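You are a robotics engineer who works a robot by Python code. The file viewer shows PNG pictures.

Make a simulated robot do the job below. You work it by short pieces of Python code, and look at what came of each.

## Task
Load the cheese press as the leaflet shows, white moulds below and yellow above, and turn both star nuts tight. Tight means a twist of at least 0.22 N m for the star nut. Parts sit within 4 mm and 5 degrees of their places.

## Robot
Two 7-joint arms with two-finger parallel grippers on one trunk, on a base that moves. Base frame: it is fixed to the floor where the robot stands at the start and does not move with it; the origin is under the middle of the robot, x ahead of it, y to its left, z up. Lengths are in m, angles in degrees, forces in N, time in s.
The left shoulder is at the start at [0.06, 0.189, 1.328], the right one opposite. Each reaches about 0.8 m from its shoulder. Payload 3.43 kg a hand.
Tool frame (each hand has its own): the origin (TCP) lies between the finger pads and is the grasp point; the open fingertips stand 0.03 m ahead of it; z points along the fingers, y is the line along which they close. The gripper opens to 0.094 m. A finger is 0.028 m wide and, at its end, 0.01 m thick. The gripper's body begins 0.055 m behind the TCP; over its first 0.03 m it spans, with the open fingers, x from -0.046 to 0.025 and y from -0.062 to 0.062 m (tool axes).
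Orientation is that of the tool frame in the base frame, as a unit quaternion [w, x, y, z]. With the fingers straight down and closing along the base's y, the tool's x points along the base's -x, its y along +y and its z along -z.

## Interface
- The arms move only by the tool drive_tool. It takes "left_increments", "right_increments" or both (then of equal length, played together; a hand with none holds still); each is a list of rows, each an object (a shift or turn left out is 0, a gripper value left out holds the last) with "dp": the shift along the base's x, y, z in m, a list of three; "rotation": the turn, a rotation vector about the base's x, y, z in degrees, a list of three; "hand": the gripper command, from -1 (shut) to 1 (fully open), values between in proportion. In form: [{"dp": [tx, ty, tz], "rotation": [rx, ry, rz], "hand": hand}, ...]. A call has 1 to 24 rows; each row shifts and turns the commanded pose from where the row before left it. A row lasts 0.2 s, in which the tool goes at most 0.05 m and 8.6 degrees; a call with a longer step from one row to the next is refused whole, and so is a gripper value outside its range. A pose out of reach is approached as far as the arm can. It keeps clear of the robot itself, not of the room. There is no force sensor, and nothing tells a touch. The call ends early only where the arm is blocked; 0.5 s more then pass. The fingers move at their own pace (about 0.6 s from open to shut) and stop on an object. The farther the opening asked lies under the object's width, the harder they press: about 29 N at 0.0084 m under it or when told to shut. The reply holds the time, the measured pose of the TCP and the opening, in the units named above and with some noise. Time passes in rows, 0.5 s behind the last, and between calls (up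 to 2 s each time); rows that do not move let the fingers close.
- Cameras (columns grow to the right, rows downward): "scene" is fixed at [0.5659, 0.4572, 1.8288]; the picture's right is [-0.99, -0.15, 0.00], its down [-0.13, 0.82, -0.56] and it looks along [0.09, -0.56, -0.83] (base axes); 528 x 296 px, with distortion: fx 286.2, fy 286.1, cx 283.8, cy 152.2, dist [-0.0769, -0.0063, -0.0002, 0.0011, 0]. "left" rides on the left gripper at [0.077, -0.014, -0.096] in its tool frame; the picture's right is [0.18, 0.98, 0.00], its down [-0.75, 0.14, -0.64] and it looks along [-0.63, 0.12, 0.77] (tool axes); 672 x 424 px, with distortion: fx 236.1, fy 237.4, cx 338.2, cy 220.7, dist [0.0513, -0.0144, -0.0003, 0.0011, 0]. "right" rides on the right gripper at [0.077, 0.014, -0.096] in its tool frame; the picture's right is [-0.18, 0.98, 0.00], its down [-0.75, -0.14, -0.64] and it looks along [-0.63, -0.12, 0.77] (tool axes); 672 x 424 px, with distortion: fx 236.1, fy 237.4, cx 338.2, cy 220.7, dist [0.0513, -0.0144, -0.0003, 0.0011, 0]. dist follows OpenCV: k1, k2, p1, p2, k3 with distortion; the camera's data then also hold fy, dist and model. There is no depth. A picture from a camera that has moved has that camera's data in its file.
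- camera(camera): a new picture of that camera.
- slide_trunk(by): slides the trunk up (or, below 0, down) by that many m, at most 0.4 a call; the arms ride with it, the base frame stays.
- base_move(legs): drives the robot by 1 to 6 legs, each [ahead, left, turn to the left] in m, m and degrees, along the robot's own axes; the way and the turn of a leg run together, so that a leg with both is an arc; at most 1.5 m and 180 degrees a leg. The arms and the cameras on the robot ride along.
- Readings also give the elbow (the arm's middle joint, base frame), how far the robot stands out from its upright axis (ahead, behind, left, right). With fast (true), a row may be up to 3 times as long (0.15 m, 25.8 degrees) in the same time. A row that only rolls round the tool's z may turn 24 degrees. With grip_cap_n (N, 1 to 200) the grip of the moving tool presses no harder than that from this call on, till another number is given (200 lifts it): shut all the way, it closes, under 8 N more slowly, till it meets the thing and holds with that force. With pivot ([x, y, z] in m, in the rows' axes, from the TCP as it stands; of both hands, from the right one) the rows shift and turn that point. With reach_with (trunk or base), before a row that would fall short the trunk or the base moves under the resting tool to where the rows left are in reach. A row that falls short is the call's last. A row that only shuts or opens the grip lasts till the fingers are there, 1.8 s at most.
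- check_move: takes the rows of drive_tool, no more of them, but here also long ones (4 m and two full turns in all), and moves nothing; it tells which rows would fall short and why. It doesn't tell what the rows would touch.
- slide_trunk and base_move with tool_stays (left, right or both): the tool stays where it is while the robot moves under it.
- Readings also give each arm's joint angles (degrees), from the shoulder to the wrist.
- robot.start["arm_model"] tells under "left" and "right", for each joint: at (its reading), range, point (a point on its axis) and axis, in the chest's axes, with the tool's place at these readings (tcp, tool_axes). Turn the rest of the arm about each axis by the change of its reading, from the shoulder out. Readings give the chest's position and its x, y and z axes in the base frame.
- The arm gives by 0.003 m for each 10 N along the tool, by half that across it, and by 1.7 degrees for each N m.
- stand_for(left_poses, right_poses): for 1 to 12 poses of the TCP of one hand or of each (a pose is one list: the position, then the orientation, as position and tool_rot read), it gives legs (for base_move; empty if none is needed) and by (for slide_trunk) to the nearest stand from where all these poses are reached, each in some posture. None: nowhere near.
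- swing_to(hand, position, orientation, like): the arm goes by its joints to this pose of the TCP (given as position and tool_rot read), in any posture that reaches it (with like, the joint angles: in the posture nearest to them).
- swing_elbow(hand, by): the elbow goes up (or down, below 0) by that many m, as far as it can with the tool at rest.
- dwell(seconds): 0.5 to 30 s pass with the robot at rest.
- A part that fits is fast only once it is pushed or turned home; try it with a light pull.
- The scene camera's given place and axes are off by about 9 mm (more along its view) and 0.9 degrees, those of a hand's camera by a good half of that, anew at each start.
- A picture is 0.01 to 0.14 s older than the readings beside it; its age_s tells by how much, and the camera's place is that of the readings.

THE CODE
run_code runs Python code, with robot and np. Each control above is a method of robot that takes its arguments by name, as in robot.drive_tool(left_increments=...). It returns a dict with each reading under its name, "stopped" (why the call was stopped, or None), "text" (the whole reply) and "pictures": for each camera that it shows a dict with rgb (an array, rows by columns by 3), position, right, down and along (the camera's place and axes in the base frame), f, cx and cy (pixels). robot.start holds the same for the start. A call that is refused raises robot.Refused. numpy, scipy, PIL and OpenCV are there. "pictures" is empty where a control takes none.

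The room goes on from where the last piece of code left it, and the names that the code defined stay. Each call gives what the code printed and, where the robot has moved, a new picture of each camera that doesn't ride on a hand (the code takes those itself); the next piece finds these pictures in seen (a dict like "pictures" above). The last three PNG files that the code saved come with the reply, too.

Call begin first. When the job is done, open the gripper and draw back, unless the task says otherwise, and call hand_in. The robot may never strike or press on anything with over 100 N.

Request:
begin()

```text
The code runs in /workdir/runs/start0.
time_s: 0.0
left_position: [0.3479, 0.0408, 1.2512]
left_tool_rot: [-0.001, 0.0, 1.0, 0.001]
left_gripper_width: 0.0939
left_joint angles: [-27.0, 11.1, 5.2, 119.5, 0.0, 44.2, 27.0]
left_elbow: [0.1578, 0.1375, 1.6285]
right_position: [0.2697, -0.4802, 1.2342]
right_tool_rot: [-0.001, 0.001, 1.0, 0.001]
right_gripper_width: 0.094
right_joint angles: [54.4, 18.0, 5.5, 112.4, 0.0, 44.1, -54.4]
right_elbow: [0.1429, -0.3048, 1.6104]
trunk travel left (down, up): [-0.9, 0.09]
robot x, y, heading: [0.0058, -0.0014, -0.2]
stands out: [0.401, 0.23, 0.276, 0.543]
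chest position: [0.0015, -0.0017, 1.3272]
chest axes: [[1.0, 0.0, -0.0008], [0.0, 1.0, 0.0012], [0.0008, -0.0012, 1.0]]
at 0 s; pictures: scene
```

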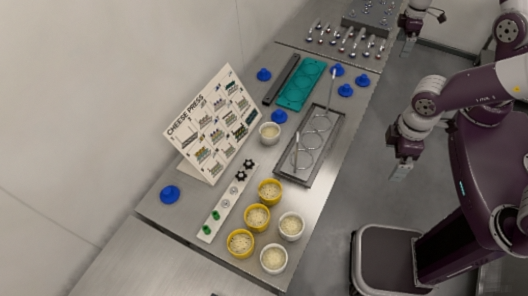

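```python
from PIL import Image
import cv2
print(robot.start.keys())
print(robot.start['arm_model'])
s=robot.start['pictures']['scene']
print({k:v for k,v in s.items() if k!='rgb'})
Image.fromarray(s['rgb']).resize((528*3,296*3),Image.LANCZOS).save('scene.png')
for c in ['left','right']:
    r=robot.camera(camera=c)
    p=r['pictures'][c]
    print({k:v for k,v in p.items() if k!='rgb'})
    Image.fromarray(p['rgb']).resize((672*2,424*2),Image.LANCZOS).save(c+'.png')
print(r['text'])
```

```text
dict_keys(['stopped', 'text', 'time_s', 'left_position', 'left_tool_rot', 'left_gripper_width', 'left_joint angles', 'left_elbow', 'right_position', 'right_tool_rot', 'right_gripper_width', 'right_joint angles', 'right_elbow', 'trunk travel left (down, up)', 'robot x, y, heading', 'stands out', 'chest position', 'chest axes', 'pictures', 'arm_model'])
{'left': {'at': [-27.04, 11.13, 5.2, 119.49, 0.0, 44.19, 27.04], 'range': [[-129.0, 129.0], [-18.0, 155.0], [-26.0, 95.0], [2.0, 147.0], [-164.0, 164.0], [-115.0, 55.0], [-172.0, 172.0]], 'point': [[0.059, 0.1903, -0.0998], [0.0589, 0.1904, 0.0002], [0.0861, 0.1766, 0.156], [0.1554, 0.1414, 0.2987], [0.2313, 0.1026, 0.2609], [0.3456, 0.0442, 0.1292], [0.3456, 0.0441, 0.0592]], 'axis': [[-0.0008, 0.0012, 1.0], [0.4546, 0.8907, -0.0007], [0.4546, 0.8907, -0.0007], [0.4546, 0.8907, -0.0007], [-0.6213, 0.3176, 0.7163], [0.4546, 0.8907, -0.0006], [-0.0007, 0.0011, 1.0]], 'slides': [False, False, False, False, False, False, False], 'tcp': [0.3457, 0.044, -0.0758], 'tool_axes': [[-1.0, 0.0, -0.0007], [0.0, 1.0, -0.0011], [0.0007, -0.0011, -1.0]]}, 'right': {'at': [54.44, 18.03, 5.47, 112.44, -0.01, 44.07, -54.44], 'range': [[-129.0, 129.0], [-18.0, 155.0], [-26.0, 95.0], [2.0, 147.0], [-164.0, 164.0], [-115.0, 55.0], [-172.0, 172.0]], 'point':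 [[0.059, -0.1874, -0.0993], [0.0589, -0.1873, 0.0007], [0.0874, -0.2271, 0.1517], [0.1426, -0.3043, 0.2836], [0.1921, -0.3736, 0.2456], [0.2666, -0.4778, 0.1136], [0.2666, -0.4779, 0.0436]], 'axis': [[0.0008, -0.0012, -1.0], [0.8135, 0.5815, 0.0], [0.8135, 0.5815, 0.0], [0.8135, 0.5815, 0.0], [0.405, -0.5666, -0.7176], [0.8135, 0.5816, -0.0001], [0.0007, -0.0011, -1.0]], 'slides': [False, False, False, False, False, False, False], 'tcp': [0.2667, -0.478, -0.0914], 'tool_axes': [[-1.0, -0.0001, -0.0007], [-0.0001, 1.0, -0.0011], [0.0007, -0.0011, -1.0]]}}
{'position': array([0.5659, 0.4572, 1.8288]), 'right': array([-0.9884, -0.1519,  0.    ]), 'down': array([-0.1256,  0.8172, -0.5625]), 'along': array([ 0.0854, -0.556 , -0.8268]), 'f': 286.2, 'cx': 283.8, 'cy': 152.2, 'fy': 286.1, 'dist': array([-0.0769, -0.0063, -0.0002,  0.0011,  0.    ]), 'model': 'radial', 'age_s': 0.033}
{'position': array([0.269 , 0.0279, 1.3469]), 'right': array([-0.1836,  0.983 ,  0.0015]), 'down': array([0.7548, 0.14  , 0.6408]), 'along': array([ 0.6297,  0.1187, -0.7677]), 'f': 236.1, 'cx': 338.2, 'cy': 220.7, 'fy': 237.4, 'dist': array([ 0.0513, -0.0144, -0.0003,  0.0011,  0.    ]), 'model': 'radial', 'age_s': 0.042}
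{'position': array([ 0.1921, -0.4674,  1.3304]), 'right': array([0.1831, 0.9831, 0.002 ]), 'down': array([ 0.7547, -0.1418,  0.6405]), 'along': array([ 0.6299, -0.1158, -0.768 ]), 'f': 236.1, 'cx': 338.2, 'cy': 220.7, 'fy': 237.4, 'dist': array([ 0.0513, -0.0144, -0.0003,  0.0011,  0.    ]), 'model': 'radial', 'age_s': 0.028}
taken
at 0 s; pictures: scene.png, left.png, right.png
```

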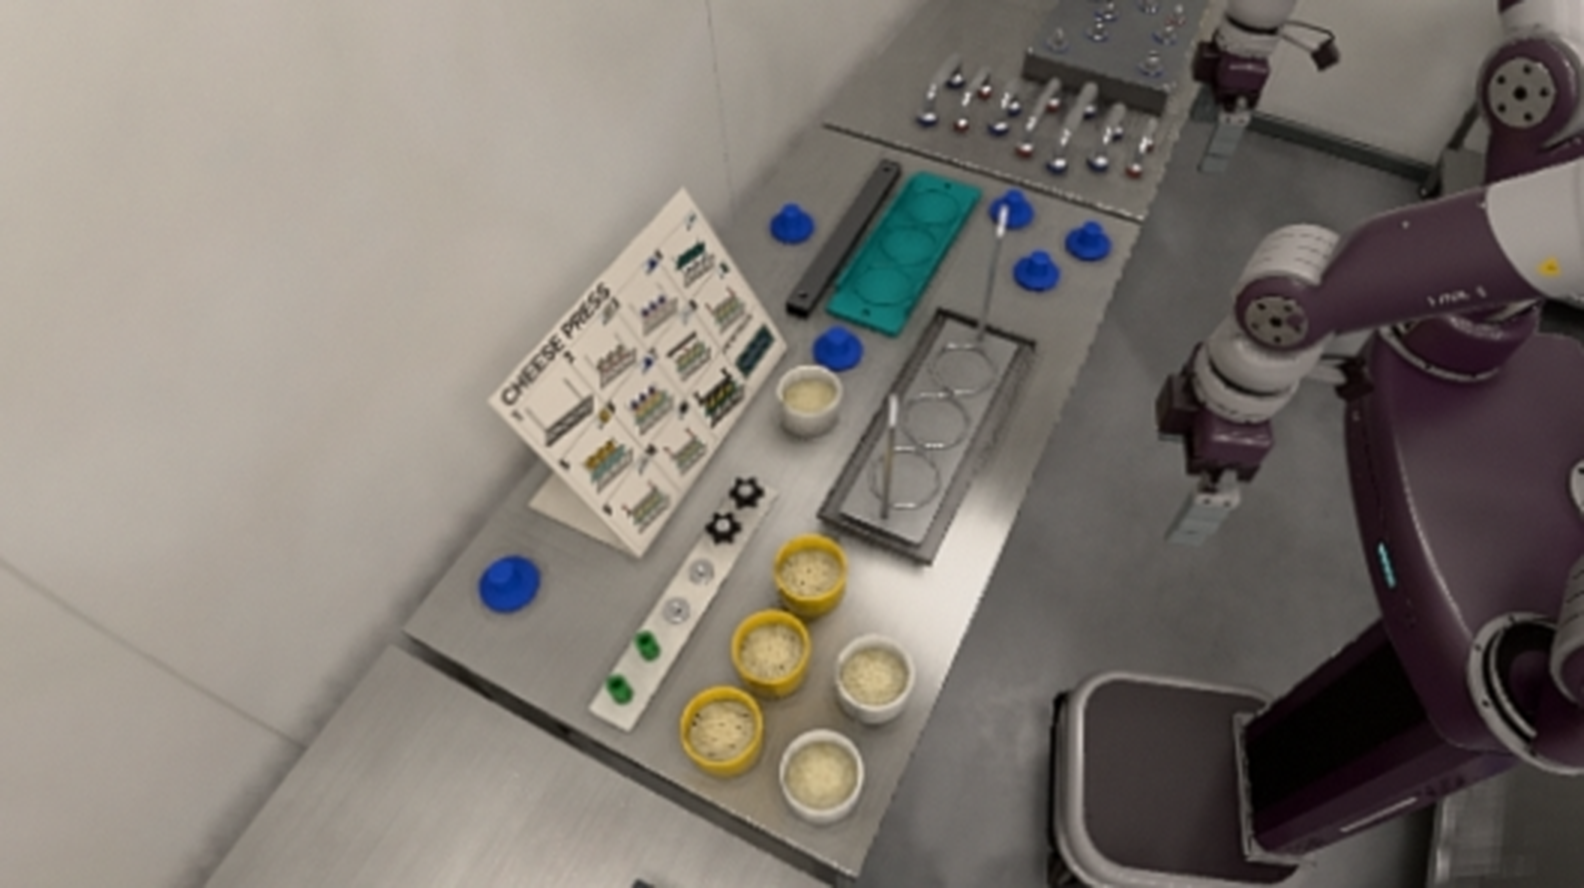

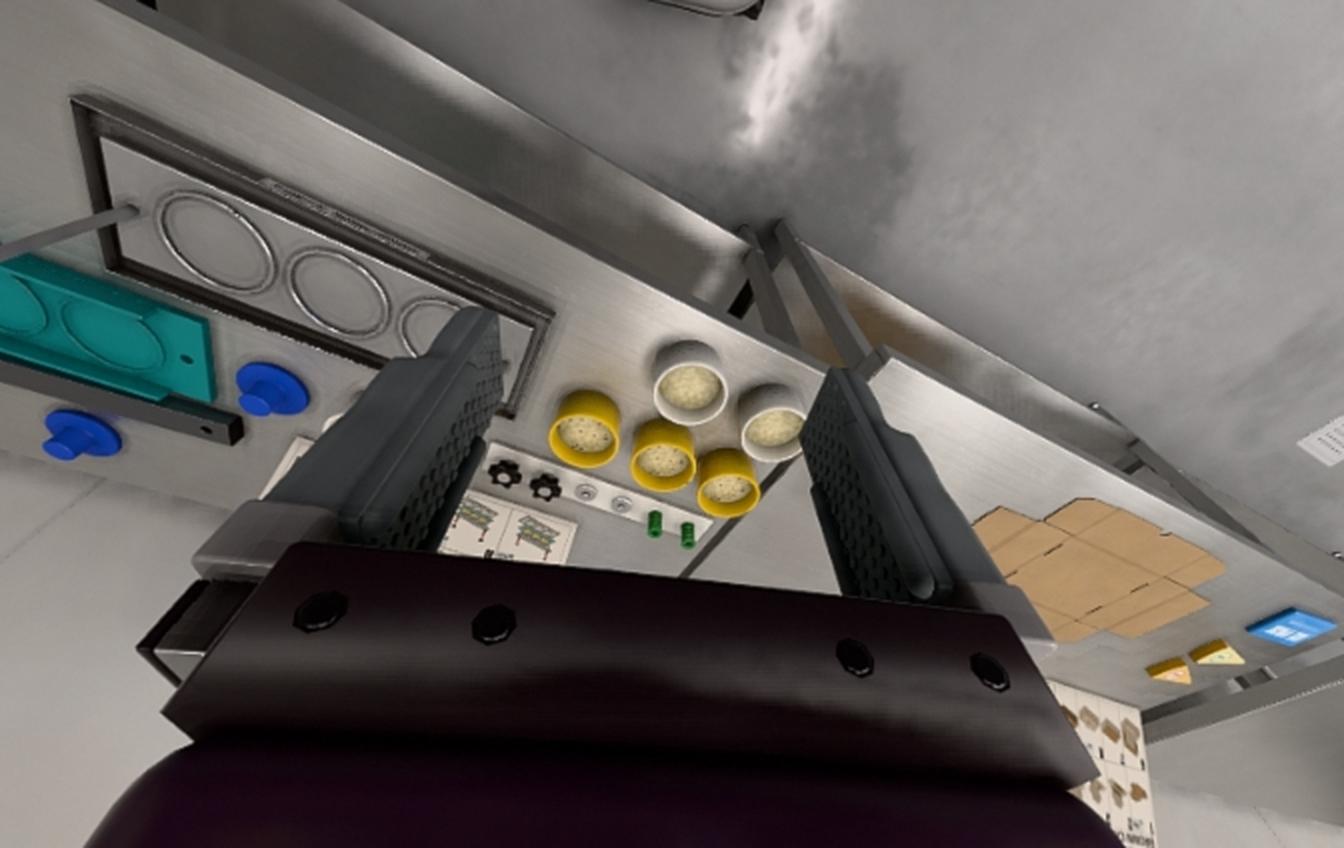

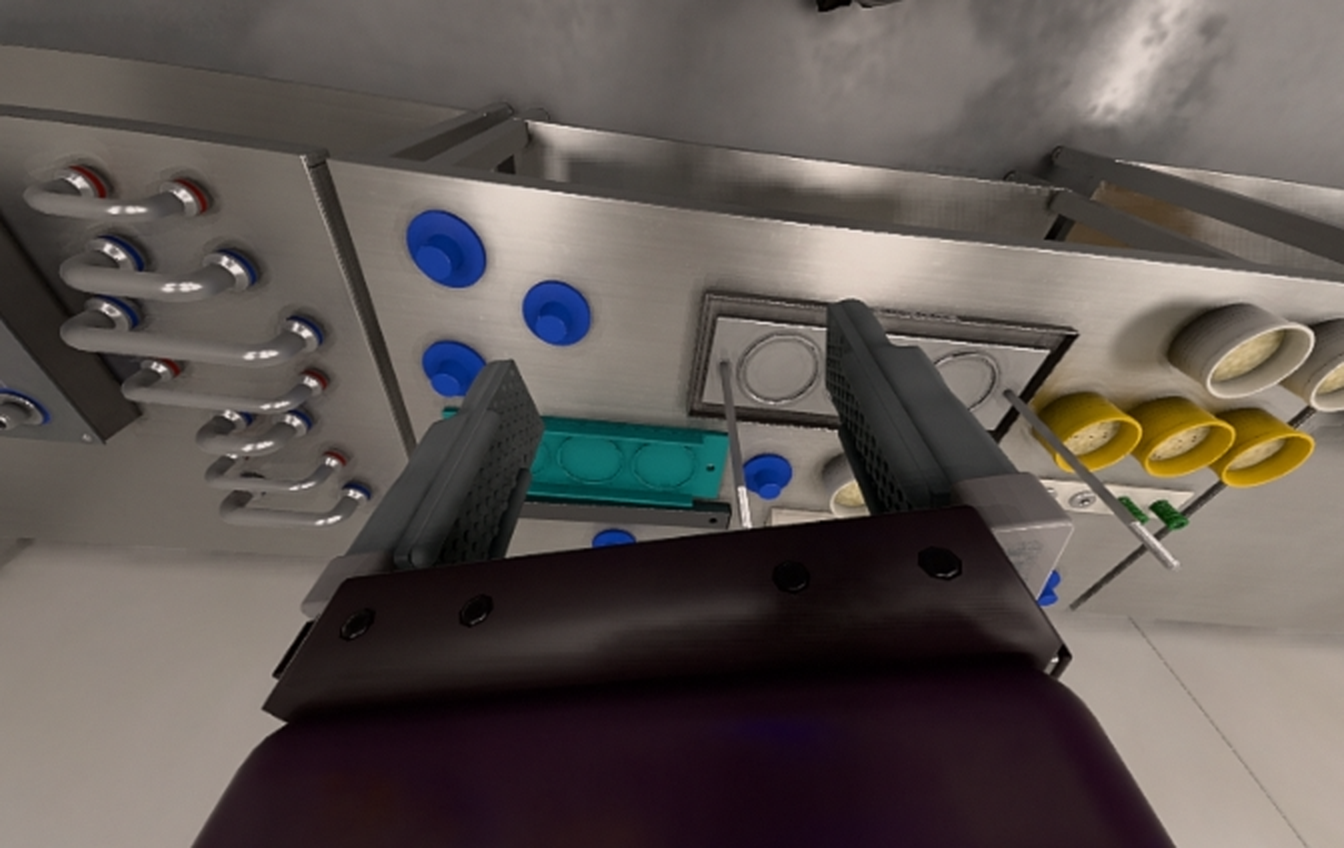

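```python
lib = r'''
import numpy as np, cv2, pickle
from PIL import Image, ImageDraw
from scipy.spatial.transform import Rotation as Rot
from scipy.optimize import least_squares
np.set_printoptions(precision=4, suppress=True, linewidth=160)
def K(p): return np.array([[p['f'],0,p['cx']],[0,p['fy'],p['cy']],[0,0,1.]])
def CR(p):
    M=np.array([p['right'],p['down'],p['along']],float).T
    u,s,vt=np.linalg.svd(M); return u@vt
def proj(p,X):
    X=np.atleast_2d(np.array(X,float)); c=(X-p['position'])@CR(p)
    x=c[:,0]/c[:,2]; y=c[:,1]/c[:,2]; k1,k2,p1,p2,k3=p['dist']; r2=x*x+y*y
    g=1+k1*r2+k2*r2*r2+k3*r2**3
    xd=x*g+2*p1*x*y+p2*(r2+2*x*x); yd=y*g+p1*(r2+2*y*y)+2*p2*x*y
    return np.c_[p['f']*xd+p['cx'],p['fy']*yd+p['cy']]
def rays(p,uv):
    uv=np.atleast_2d(np.array(uv,float))
    n=cv2.undistortPointsIter(uv.reshape(-1,1,2),K(p),np.array(p['dist'],float),None,None,(3,50,1e-9)).reshape(-1,2)
    d=np.c_[n,np.ones(len(n))]@CR(p).T
    return d/np.linalg.norm(d,axis=1)[:,None]
def onz(p,uv,z):
    d=rays(p,uv); t=(z-p['position'][2])/d[:,2]
    return np.squeeze(p['position']+d*t[:,None])
def tri(obs):
    A=np.zeros((3,3));b=np.zeros(3)
    for p,uv in obs:
        d=rays(p,uv)[0];M=np.eye(3)-np.outer(d,d);A+=M;b+=M@p['position']
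    X=np.linalg.solve(A,b)
    return X,[np.round(proj(p,X)[0]-np.array(uv),1) for p,uv in obs]
def q2R(q): return Rot.from_quat([q[1],q[2],q[3],q[0]]).as_matrix()
def R2q(R):
    x,y,z,w=Rot.from_matrix(R).as_quat(); return [float(w),float(x),float(y),float(z)]
def rv(v): return Rot.from_rotvec(np.radians(v)).as_matrix()
RD=np.diag([-1.,1,-1])
def ortho(p,z,x0,x1,y0,y1,res=0.001):
    # top view: up = +x, left = +y
    xs=np.arange(x1,x0,-res); ys=np.arange(y1,y0,-res)
    Y,X=np.meshgrid(ys,xs); P=np.c_[X.ravel(),Y.ravel(),np.full(X.size,z)]
    c=(P-p['position'])@CR(p)
    uv=proj(p,P); bad=(c[:,2]<0.01)|((c[:,0]**2+c[:,1]**2)/c[:,2]**2>3.2); uv[bad]=-10
    uv=uv.reshape(*X.shape,2).astype(np.float32)
    return cv2.remap(np.ascontiguousarray(p['rgb']),uv[...,0],uv[...,1],cv2.INTER_CUBIC)
'''
open('lib.py','w').write(lib); exec(lib)
S=robot.start['pictures']['scene']
L0=robot.camera(camera='left')['pictures']['left']; R0=robot.camera(camera='right')['pictures']['right']
f=lambda u,v,s:((u+.5)/s-.5,(v+.5)/s-.5)
print('rod R base',tri([(S,f(981,338,3)),(L0,f(133,210,2)),(R0,f(725,362,2))]))
print('rod L base',tri([(S,f(886,516,3)),(R0,f(1008,394,2))]))
print('rod L top',tri([(S,f(893,398,3)),(R0,f(1175,564,2))]))
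print('tray corner',tri([(S,f(1036,343,3)),(L0,f(70,96,2)),(R0,f(705,292,2))]))
print('tray corner',tri([(S,f(930,562,3)),(L0,f(555,312,2)),(R0,f(1078,331,2))]))
print('white',tri([(S,f(875,673,3)),(L0,f(690,390,2)),(R0,f(1258,360,2))]))
```

```text
rod R base (array([ 0.4993, -0.4669,  0.8294]), [array([1.2, 0.4]), array([ 3. , -0.3]), array([-1.2,  3.3])])
rod L base (array([ 0.6066, -0.1242,  0.8307]), [array([0.7, 0.7]), array([-0.9,  1.5])])
rod L top (array([ 0.6067, -0.1242,  1.0839]), [array([1. , 1.3]), array([-1.8,  2.8])])
tray corner (array([ 0.4111, -0.4785,  0.8226]), [array([1.6, 0.1]), array([4.8, 1. ]), array([-1.4,  3.5])])
tray corner (array([ 0.5362, -0.0673,  0.8224]), [array([1.9, 1.2]), array([0.1, 1.9]), array([-2.6,  1.9])])
white (array([0.5875, 0.1053, 0.8582]), [array([1.6, 1. ]), array([0.3, 0.8]), array([-2.9,  2. ])])
at 0 s; pictures: none, as the robot has not moved
```

```python
def grid(im,x0,x1,y0,y1,res,step=0.1):
    im=Image.fromarray(im); d=ImageDraw.Draw(im)
    for x in np.arange(np.ceil(x0/step)*step,x1,step):
        v=(x1-x)/res; d.line([(0,v),(im.width,v)],fill=(255,0,0),width=1); d.text((2,v),'%.2f'%x,fill=(255,0,0))
    for y in np.arange(np.ceil(y0/step)*step,y1,step):
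        u=(y1-y)/res; d.line([(u,0),(u,im.height)],fill=(255,0,0),width=1); d.text((u+2,2),'%.2f'%y,fill=(255,0,0))
    return im
grid(ortho(S,0.81,0,1.2,-1.0,0.5,0.001),0,1.2,-1.0,0.5,0.001).save('o.png')
```

```text
at 0 s; pictures: o.png
```

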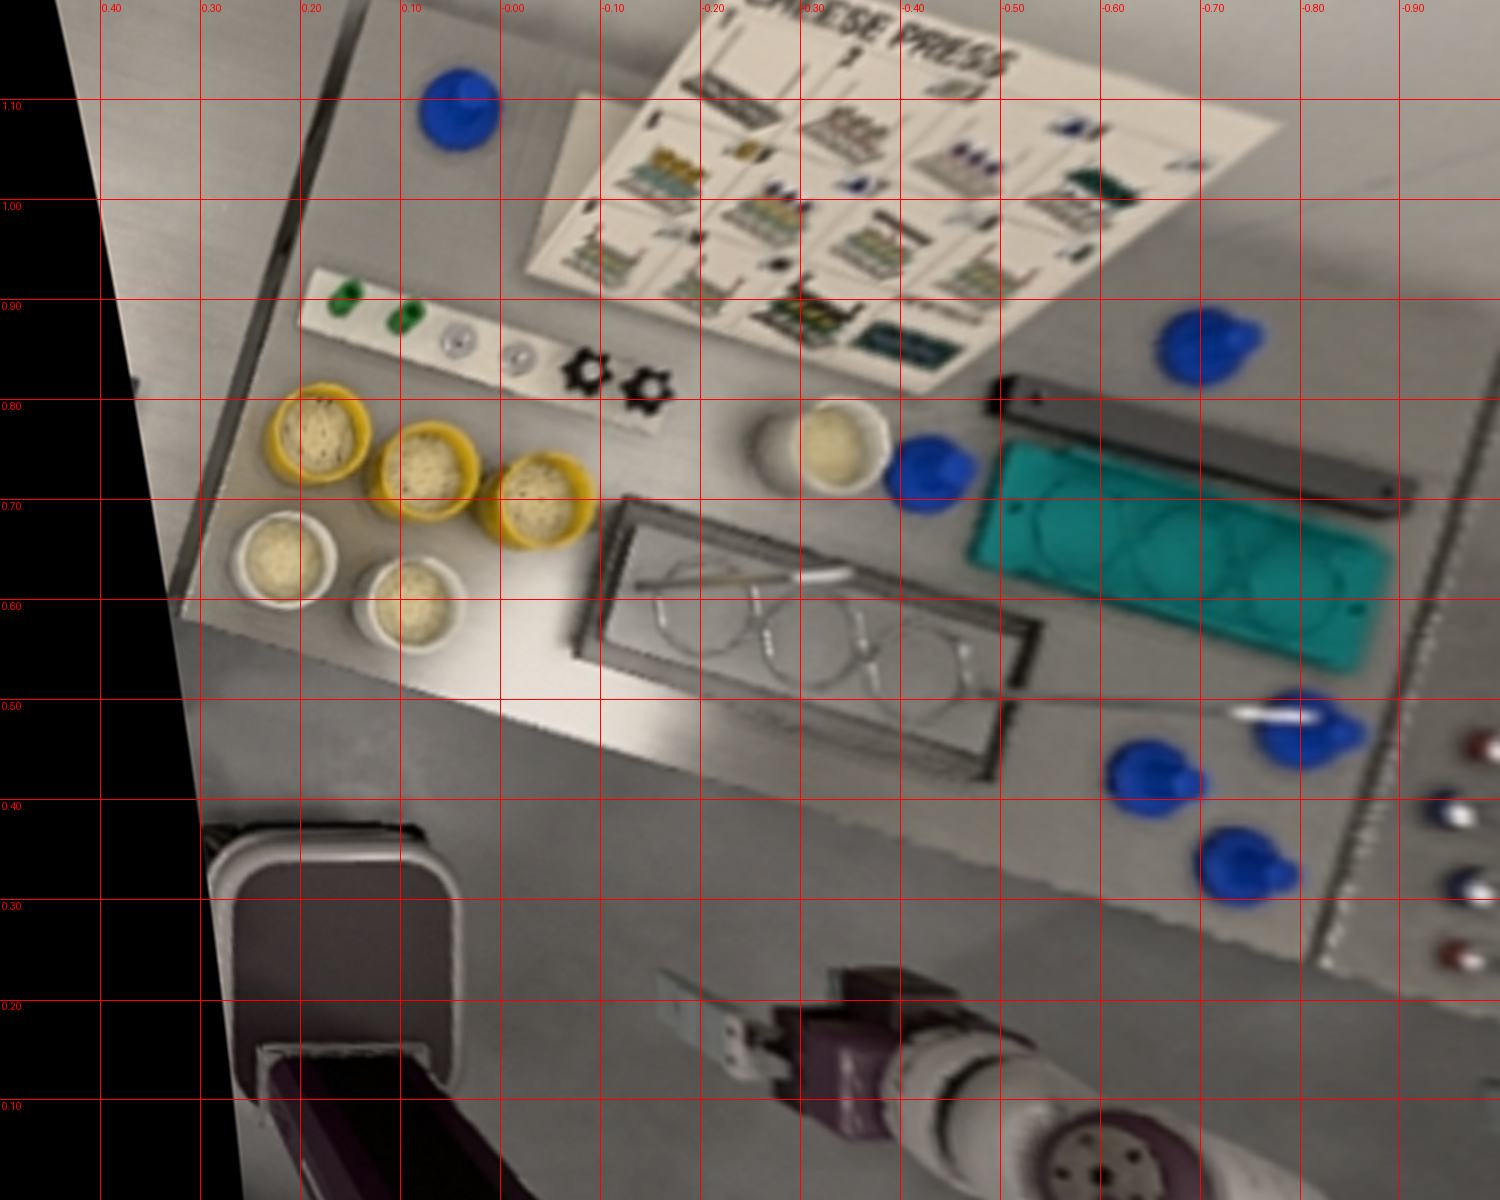

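```python
lib2 = r'''
TH=np.radians(-17.2); TR=rv([0,0,-17.2]); TO=np.array([0.553,-0.296,0.0])
def T2B(p): return TO+TR@np.array(p,float)
def B2T(p): return TR.T@(np.array(p,float)-TO)
ST={}
def upd(r):
    for k,v in r.items():
        if k not in('pictures',): ST[k]=v
    if r.get('stopped'): print('STOPPED:',r['stopped'])
    return r
def pose(h): return B2T(ST[h+'_position']), TR.T@q2R(ST[h+'_tool_rot'])
def toT(p):
    q=dict(p); q['position']=B2T(p['position'])
    for k in('right','down','along'): q[k]=TR.T@np.array(p[k])
    return q
def ori(yaw=0,pitch=0,roll=0):
    # yaw about z; pitch>0 leans the fingers forward (away from the camera side); 
    return rv([0,0,yaw])@rv([0,-pitch,0])@rv([roll,0,0])@RD
def show(h=None):
    for hh in ([h] if h else ['left','right']):
        p,R=pose(hh); e=Rot.from_matrix(R@RD.T).as_euler('ZYX',degrees=True)
        print(hh,p,'yaw/pitch/roll',np.round([e[0],-e[1],e[2]],1),'w',ST[hh+'_gripper_width'],'j',np.round(ST[hh+'_joint angles']).astype(int),'t',ST['time_s'])
def base():
    x,y,hd=ST['robot x, y, heading']; return np.r_[B2T([x,y,0])[:2],hd+17.2]
'''
open('lib2.py','w').write(lib2); exec(lib2)
upd(robot.start); print(base()); show()
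r=upd(robot.base_move(legs=[[0,0,-17.0]])); print(r['text']); print(base())
b=base()
r=upd(robot.base_move(legs=[[-0.52-b[0],0-b[1],0]])); print(r['text']); print(base()); show()
```

```text
[-0.6098  0.1196 17.    ]
left [-0.2955  0.2611  1.2512] yaw/pitch/roll [17.2 -0.1  0.1] w 0.0939 j [-27  11   5 120   0  44  27] t 0.0
right [-0.2162 -0.2597  1.2342] yaw/pitch/roll [17.1 -0.1  0.1] w 0.094 j [ 54  18   6 112   0  44 -54] t 0.0
time_s: 1.2
left_position: [0.3429, -0.0619, 1.2508]
left_tool_rot: [0.0, 0.148, 0.989, 0.002]
left_gripper_width: 0.0939
left_joint angles: [-27.0, 11.2, 5.2, 119.5, -0.1, 44.3, 27.1]
left_elbow: [0.1905, 0.0903, 1.6257]
right_position: [0.1157, -0.5385, 1.2347]
right_tool_rot: [0.0, 0.148, 0.989, 0.002]
right_gripper_width: 0.094
right_joint angles: [54.5, 17.9, 5.5, 112.6, 0.1, 44.1, -54.5]
right_elbow: [0.05, -0.3357, 1.613]
trunk travel left (down, up): [-0.9, 0.09]
robot x, y, heading: [0.0018, -0.0004, -17.0]
stands out: [0.4, 0.264, 0.275, 0.543]
chest position: [0.0, -0.0027, 1.3286]
chest axes: [[0.9564, -0.292, -0.0002], [0.292, 0.9564, 0.0018], [-0.0003, -0.0018, 1.0]]
[-0.614   0.1194  0.2   ]
time_s: 3.1
left_position: [0.4003, -0.2088, 1.2519]
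left_tool_rot: [-0.001, 0.148, 0.989, 0.002]
left_gripper_width: 0.0939
left_joint angles: [-27.1, 11.2, 5.2, 119.4, -0.1, 44.3, 27.2]
left_elbow: [0.2447, -0.0568, 1.6257]
right_position: [0.1729, -0.6844, 1.2336]
right_tool_rot: [-0.002, 0.148, 0.989, 0.003]
right_gripper_width: 0.094
right_joint angles: [54.4, 18.1, 5.5, 112.4, 0.0, 44.1, -54.4]
right_elbow: [0.1062, -0.4794, 1.6127]
trunk travel left (down, up): [-0.9, 0.09]
robot x, y, heading: [0.0562, -0.142, -16.9]
stands out: [0.403, 0.257, 0.274, 0.545]
chest position: [0.0586, -0.1473, 1.3284]
chest axes: [[0.9565, -0.2918, -0.0019], [0.2918, 0.9565, 0.0027], [0.001, -0.0031, 1.0]]
[-0.5201  0.0002  0.3   ]
left [-0.1717  0.0381  1.2519] yaw/pitch/roll [ 0.2 -0.1  0.2] w 0.0939 j [-27  11   5 119   0  44  27] t 3.1
right [-0.2482 -0.4834  1.2336] yaw/pitch/roll [ 0.2 -0.3  0.3] w 0.094 j [ 54  18   6 112   0  44 -54] t 3.1
at 3 s; pictures: scene
```

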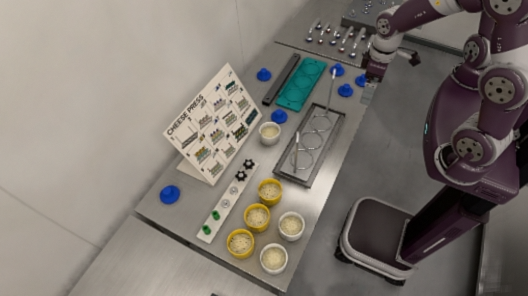

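```python
lib3 = r'''
CMD={}
def rows_to(p0,R0,p1,R1,step=0.04,astep=7.5):
    dp=TR@(p1-p0); w=TR@Rot.from_matrix(R1@R0.T).as_rotvec(degrees=True)
    n=max(1,int(np.ceil(max(np.linalg.norm(dp)/step,np.linalg.norm(w)/astep)-1e-9)))
    return [{'dp':(dp/n).tolist(),'rotation':(w/n).tolist()} for _ in range(n)]
def play(h,rows,**kw):
    for i in range(0,len(rows),24):
        r=upd(robot.drive_tool(**{h+'_increments':rows[i:i+24]},**kw))
        if r['stopped']: CMD.pop(h,None); return r
    return r
def go(h,p=None,R=None,step=0.04,astep=7.5,hand=None,check=True,quiet=False,via=(),**kw):
    p0,R0=CMD.get(h) or pose(h)
    rows=[]
    for pp,RR in list(via)+[(p,R)]:
        p1=p0.copy() if pp is None else np.array(pp,float); R1=R0 if RR is None else RR
        rows+=rows_to(p0,R0,p1,R1,step,astep); p0,R0=p1,R1
    if hand is not None: rows[0]['hand']=hand
    CMD[h]=(p1,R1)
    r=play(h,rows,**kw)
    pm,Rm=pose(h); e=np.linalg.norm(pm-p1); ea=np.degrees(Rot.from_matrix(Rm@R1.T).magnitude())
    if not quiet or e>0.003 or ea>1.5: show(h); print('   err mm',np.round((pm-p1)*1000,1),'deg %.1f'%ea)
    if r['stopped']: raise RuntimeError('stopped: '+r['stopped'])
    return r
def chk(h,p,R):
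    p0,R0=CMD.get(h) or pose(h)
    dp=TR@(np.array(p)-p0); w=TR@Rot.from_matrix(R@R0.T).as_rotvec(degrees=True)
    r=robot.check_move(**{h+'_increments':[{'dp':dp.tolist(),'rotation':w.tolist()}]})
    return r['text']
PICS={}
def snap(c,name=None,save=True,scale=2):
    r=robot.camera(camera=c); p=toT(r['pictures'][c])
    if c!='scene': p['tcp'],p['R']=pose(c); p['w']=ST[c+'_gripper_width']
    p['cam']=c
    if name: PICS[name]=p; pickle.dump(p,open('pic_%s.pkl'%name,'wb'))
    if save:
        im=Image.fromarray(p['rgb']); im=im.resize((im.width*scale,im.height*scale),Image.LANCZOS)
        im.save((name or c)+'.png')
    return p
def crop(p,u0,v0,u1,v1,s=5,fn='crop.png',flip=False,pts=None):
    im=Image.fromarray(p['rgb']).crop((u0,v0,u1,v1)); im=im.resize((im.width*s,im.height*s),Image.BICUBIC)
    if pts is not None:
        d=ImageDraw.Draw(im)
        for u,v in np.atleast_2d(pts):
            x=(u-u0+.5)*s-.5;y=(v-v0+.5)*s-.5; d.ellipse([x-1,y-1,x+1,y+1],fill=(255,0,0))
    if flip: im=im.rotate(180)
    if fn: im.save(fn)
    return im
'''
open('lib3.py','w').write(lib3); exec(lib3)
print(chk('left',[0.15,0.17,1.17],ori(0,25)))
```

```text
every row is in reach
at 3 s; pictures: scene
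```

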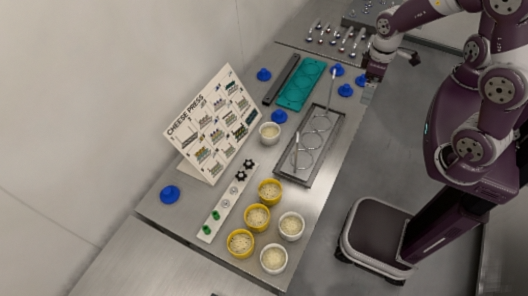

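```python
go('left',[0.15,0.17,1.17],ori(0,30))
p=snap('left','lf1',save=False); crop(p,0,0,672,424,2,'a.png',flip=True)
```

```text
left [0.1481 0.1737 1.1681] yaw/pitch/roll [ 0.2 30.  -0.1] w 0.0939 j [-2 51  4 75 -1 20  2] t 6.1
   err mm [-1.9  3.7 -1.9] deg 0.2
at 6 s; pictures: scene, a.png
```

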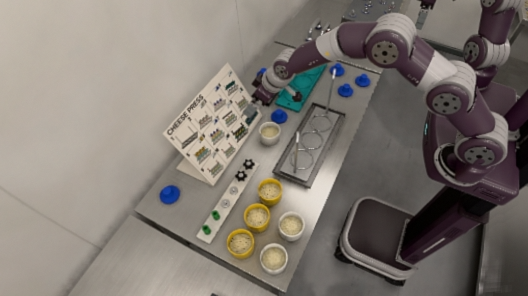

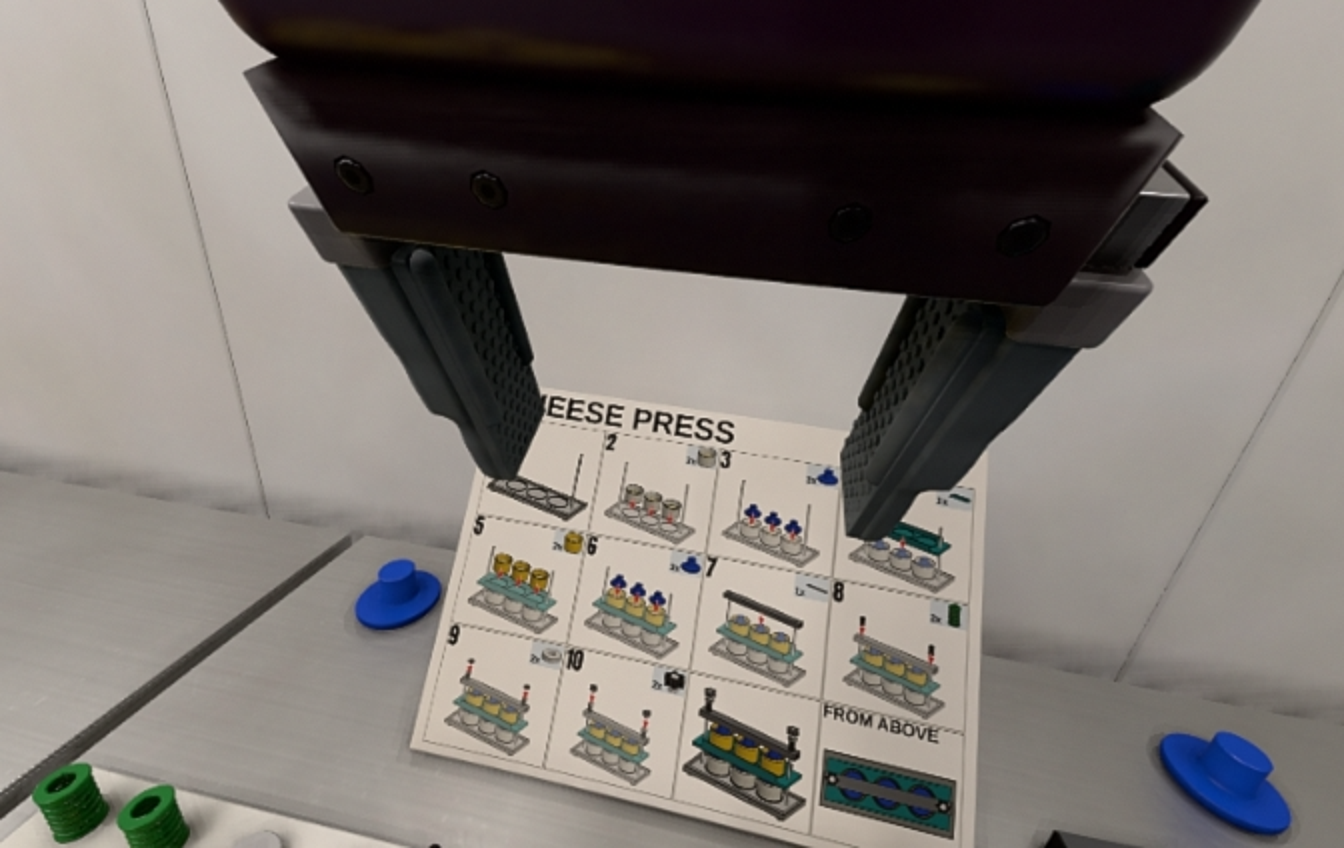

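```python
ST_=toT(S)
def ff(u,v,s=2): return (671-((u+.5)/s-.5),423-((v+.5)/s-.5))
print(tri([(ST_,f(640,557,3)),(p,ff(410,748))]))
print(tri([(ST_,f(683,187,3)),(p,ff(989,447))]))
print(tri([(ST_,f(514,568,3)),(p,ff(396,568))]))
print(tri([(ST_,f(791,209,3)),(p,ff(1243,748))]))
print(ST['text'])
```

```text
(array([0.2779, 0.3675, 0.8028]), [array([0.6, 0.5]), array([-1.3,  2.4])])
(array([ 0.4254, -0.0529,  1.0698]), [array([ 0.7, -1.2]), array([ 3.9, -1.2])])
(array([0.3968, 0.4694, 0.8549]), [array([-0.4, -0.5]), array([ 0.9, -1.1])])
(array([ 0.4085, -0.3139,  0.8417]), [array([ 0.9, -0.8]), array([5.5, 1.1])])
time_s: 6.1
left_position: [0.7458, -0.1739, 1.1681]
left_tool_rot: [0.256, 0.143, 0.955, -0.039]
left_gripper_width: 0.0939
left_joint angles: [-1.6, 50.6, 4.0, 74.9, -1.3, 20.2, 2.5]
left_elbow: [0.4294, -0.0671, 1.4906]
right_position: [0.1715, -0.6806, 1.2337]
right_tool_rot: [-0.001, 0.148, 0.989, 0.001]
right_gripper_width: 0.094
right_joint angles: [54.6, 18.0, 5.5, 112.6, 0.0, 44.0, -54.6]
right_elbow: [0.1036, -0.4802, 1.6127]
left joints allow a turn about the tool's z of: [170.0, -170.0]
trunk travel left (down, up): [-0.9, 0.09]
robot x, y, heading: [0.0562, -0.1418, -16.9]
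stands out: [0.695, 0.257, 0.262, 0.542]
chest position: [0.0571, -0.1452, 1.3273]
chest axes: [[0.9565, -0.2918, -0.0017], [0.2918, 0.9565, 0.0008], [0.0014, -0.0013, 1.0]]
at 6 s; pictures: none, as the robot has not moved
```

```python
print(chk('left',[0.285,0.24,1.02],ori(0,35)))
print(chk('left',[0.26,0.06,0.97],ori(0,35)))
```

```text
left hand would fall short: row 1 (row 1: the arm is stretched; short by 0.069 m and 2.0 degrees; no clear posture reaches the last pose from here; it does with the base 0.1 m ahead and 0.0 to the left; with reach_with the robot looks for a place from which the rows are in reach)
left hand would fall short: row 1 (row 1: the arm is stretched; short by 0.076 m and 2.0 degrees; no clear posture reaches the last pose from here; it does with the base 0.1 m ahead and 0.0 to the left; with reach_with the robot looks for a place from which the rows are in reach)
at 6 s; pictures: scene
```

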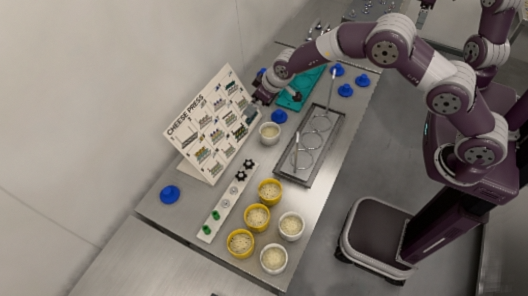

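```python
go('right',[-0.25,-0.30,1.2],ori(0,-20))
a=snap('right','g1',save=False); crop(a,0,0,672,424,2,'a.png',flip=True)
go('right',[-0.25,-0.45,1.2],ori(0,-20))
b=snap('right','g2',save=False); crop(b,0,0,672,424,2,'b.png',flip=True)
```

```text
right [-0.2487 -0.3002  1.1992] yaw/pitch/roll [ -0.2 -20.2  -0.1] w 0.094 j [ 22  13  12 125 -10  49 -14] t 8.4
   err mm [ 1.3 -0.2 -0.8] deg 0.3
right [-0.2476 -0.4501  1.2003] yaw/pitch/roll [ -0.2 -20.1   0.2] w 0.094 j [ 43  25   9 108 -16  55 -31] t 9.8
   err mm [ 2.4 -0.1  0.3] deg 0.3
at 10 s; pictures: scene, a.png, b.png
```

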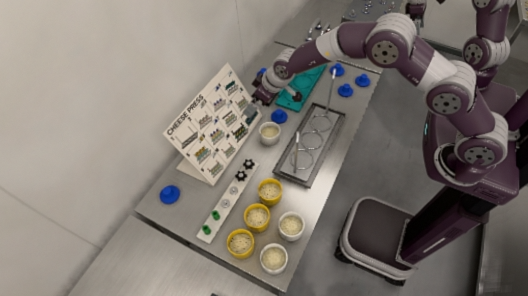

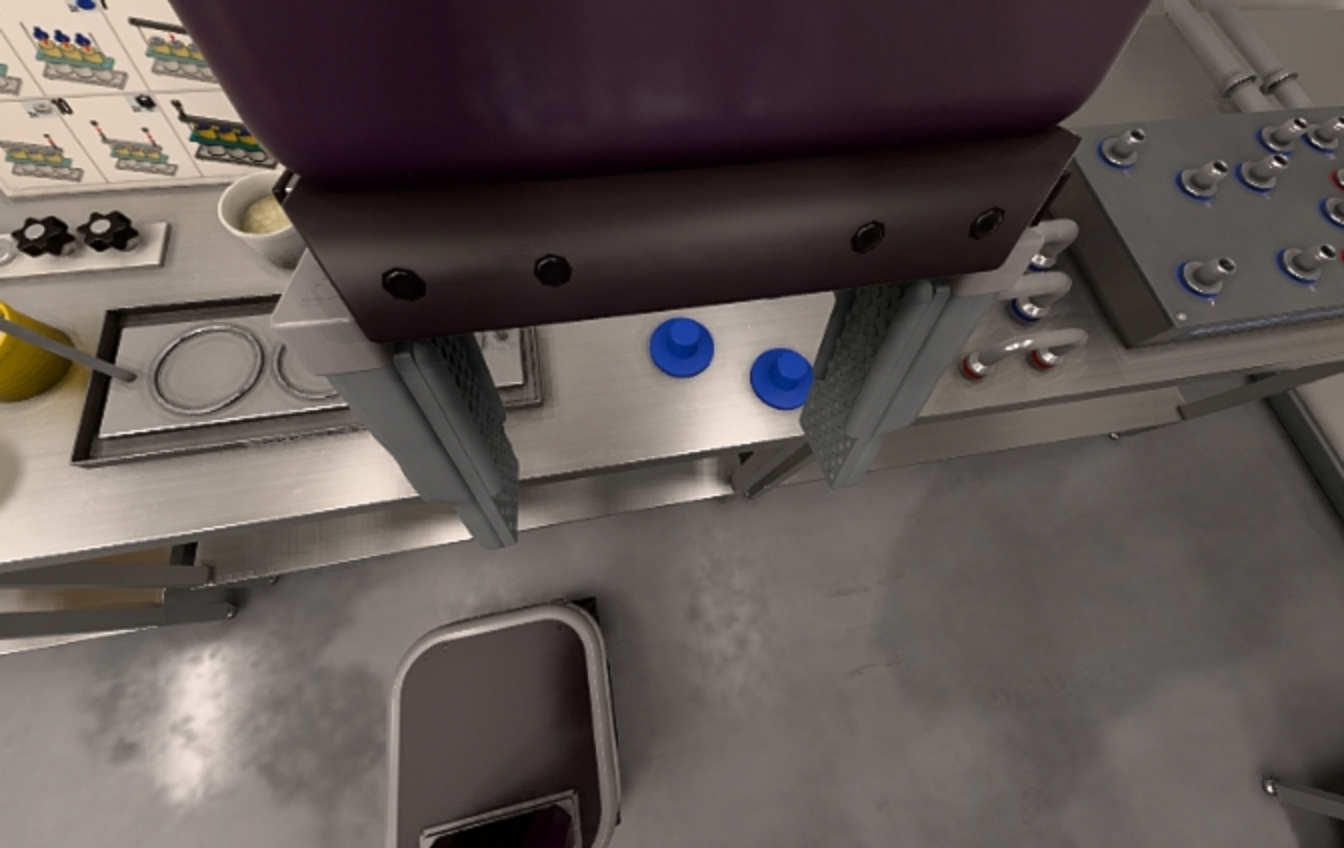

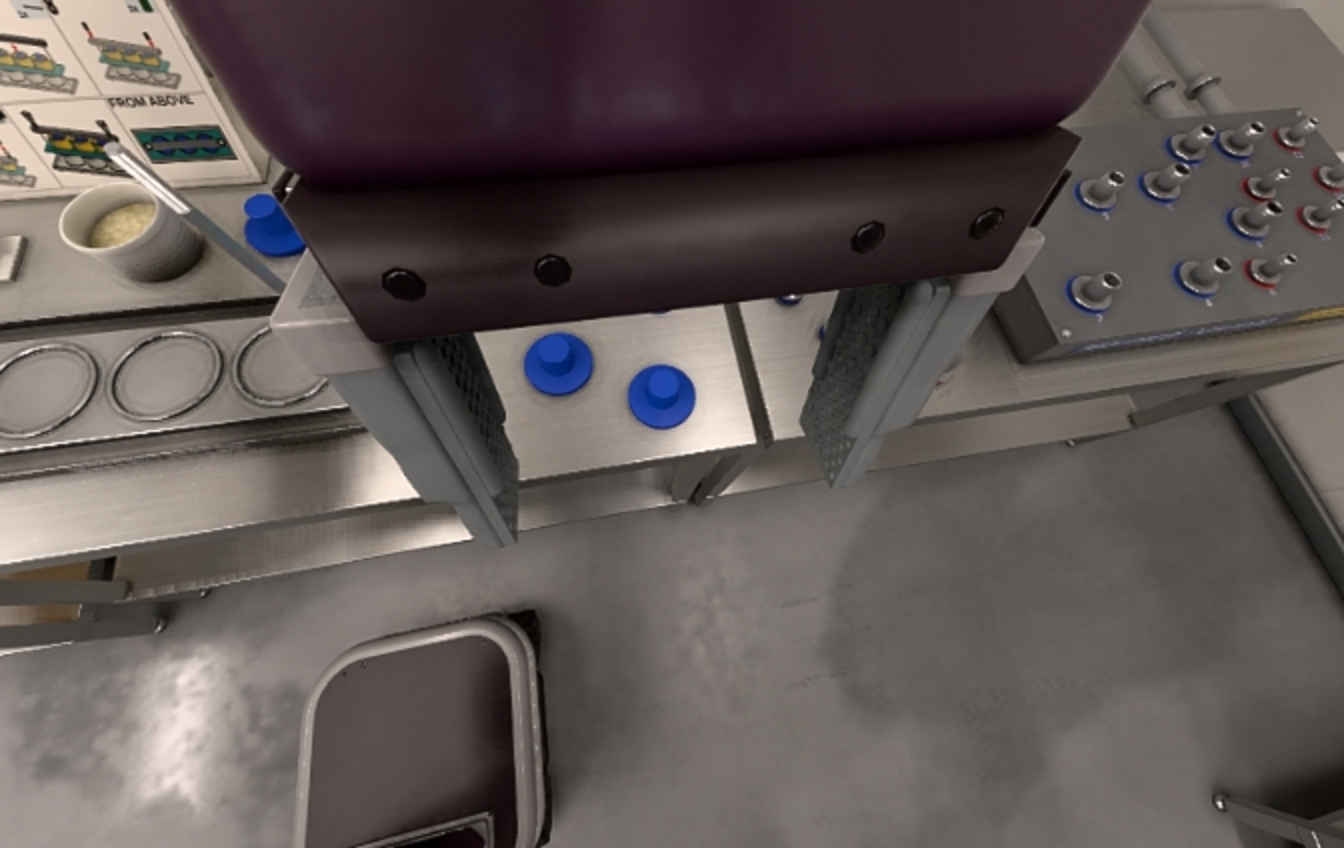

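```python
print('foot',tri([(a,ff(231,611)),(b,ff(160,625))]))
print('shelf corner',tri([(a,ff(211,585)),(b,ff(128,600))]))
print('base corner',tri([(a,ff(595,598)),(b,ff(537,611))]))
print('base top pts',tri([(a,ff(445,644)),(b,ff(365,664))]))
for z in (0.2,0.25,0.3): print(z,onz(a,[ff(500,610),ff(560,524)],z))
```

```text
foot (array([-0.1737,  0.6672, -0.011 ]), [array([ 0. , -0.1]), array([-0. ,  0.1])])
shelf corner (array([-0.1321,  0.5677,  0.188 ]), [array([-0.,  0.]), array([ 0., -0.])])
base corner (array([-0.3117, -0.1761, -0.0364]), [array([-0. , -0.2]), array([0. , 0.2])])
base top pts (array([-0.3361,  0.1079,  0.2124]), [array([-0. , -0.6]), array([-0. ,  0.7])])
0.2 [[-0.2923  0.0023  0.2   ]
 [-0.14   -0.1366  0.2   ]]
0.25 [[-0.2921 -0.0106  0.25  ]
 [-0.1466 -0.1432  0.25  ]]
0.3 [[-0.2919 -0.0235  0.3   ]
 [-0.1532 -0.1499  0.3   ]]
at 10 s; pictures: none, as the robot has not moved
```

```python
def bmove(u=None,v=None,**kw):
    b=base(); d=np.array([0 if u is None else u-b[0],0 if v is None else v-b[1],0]); d=rv([0,0,-b[2]])@d
    r=upd(robot.base_move(legs=[[float(d[0]),float(d[1]),0]],**kw)); CMD.clear(); print('base',base())
bmove(-0.42,0)
show()
print(chk('left',[0.285,0.24,1.02],ori(0,35)))
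```

```text
base [-0.4188 -0.0036  0.4   ]
left [0.2485 0.1759 1.1697] yaw/pitch/roll [ 0.3 30.1 -0.1] w 0.0939 j [-2 50  4 75 -1 20  2] t 11.7
right [-0.1476 -0.4501  1.2022] yaw/pitch/roll [  0.1 -20.2   0.1] w 0.094 j [ 43  25   9 108 -16  55 -31] t 11.7
every row is in reach
at 12 s; pictures: scene
```

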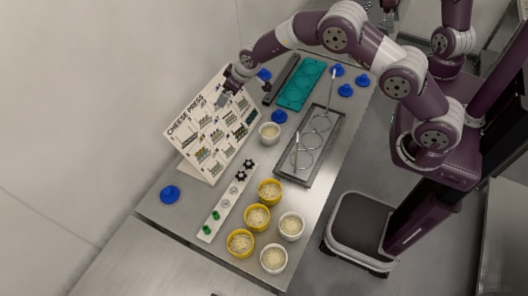

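```python
def leafl(p,fn,v0,v1,s0,s1,res=0.0002):
    vs=np.arange(v1,v0,-res); ss=np.arange(s1,s0,-res); V,Sx=np.meshgrid(vs,ss)
    P=np.c_[0.278+0.485*Sx.ravel(),V.ravel(),0.803+0.875*Sx.ravel()]
    uv=proj(p,P).reshape(*V.shape,2).astype(np.float32)
    Image.fromarray(cv2.remap(np.ascontiguousarray(p['rgb']),uv[...,0],uv[...,1],cv2.INTER_CUBIC)).save(fn)
go('left',[0.285,0.24,1.02],ori(0,35))
p1=snap('left','lf2',save=False); leafl(p1,'a.png',0.05,0.38,0,0.3,0.00025)
go('left',[0.275,0.07,1.01],ori(0,35))
p2=snap('left','lf3',save=False); leafl(p2,'b.png',-0.07,0.24,0,0.3,0.00025)
```

```text
left [0.2851 0.2399 1.0206] yaw/pitch/roll [-0.1 35.  -0.2] w 0.0939 j [  6  74   8  54  21  10 -26] t 13.2
   err mm [ 0.1 -0.1  0.6] deg 0.3
left [0.2753 0.0713 1.0089] yaw/pitch/roll [-0.1 35.  -0.1] w 0.0939 j [-13  73  15  47 -34  13  43] t 15.4
   err mm [ 0.3  1.3 -1.1] deg 0.2
at 15 s; pictures: scene, a.png, b.png
```

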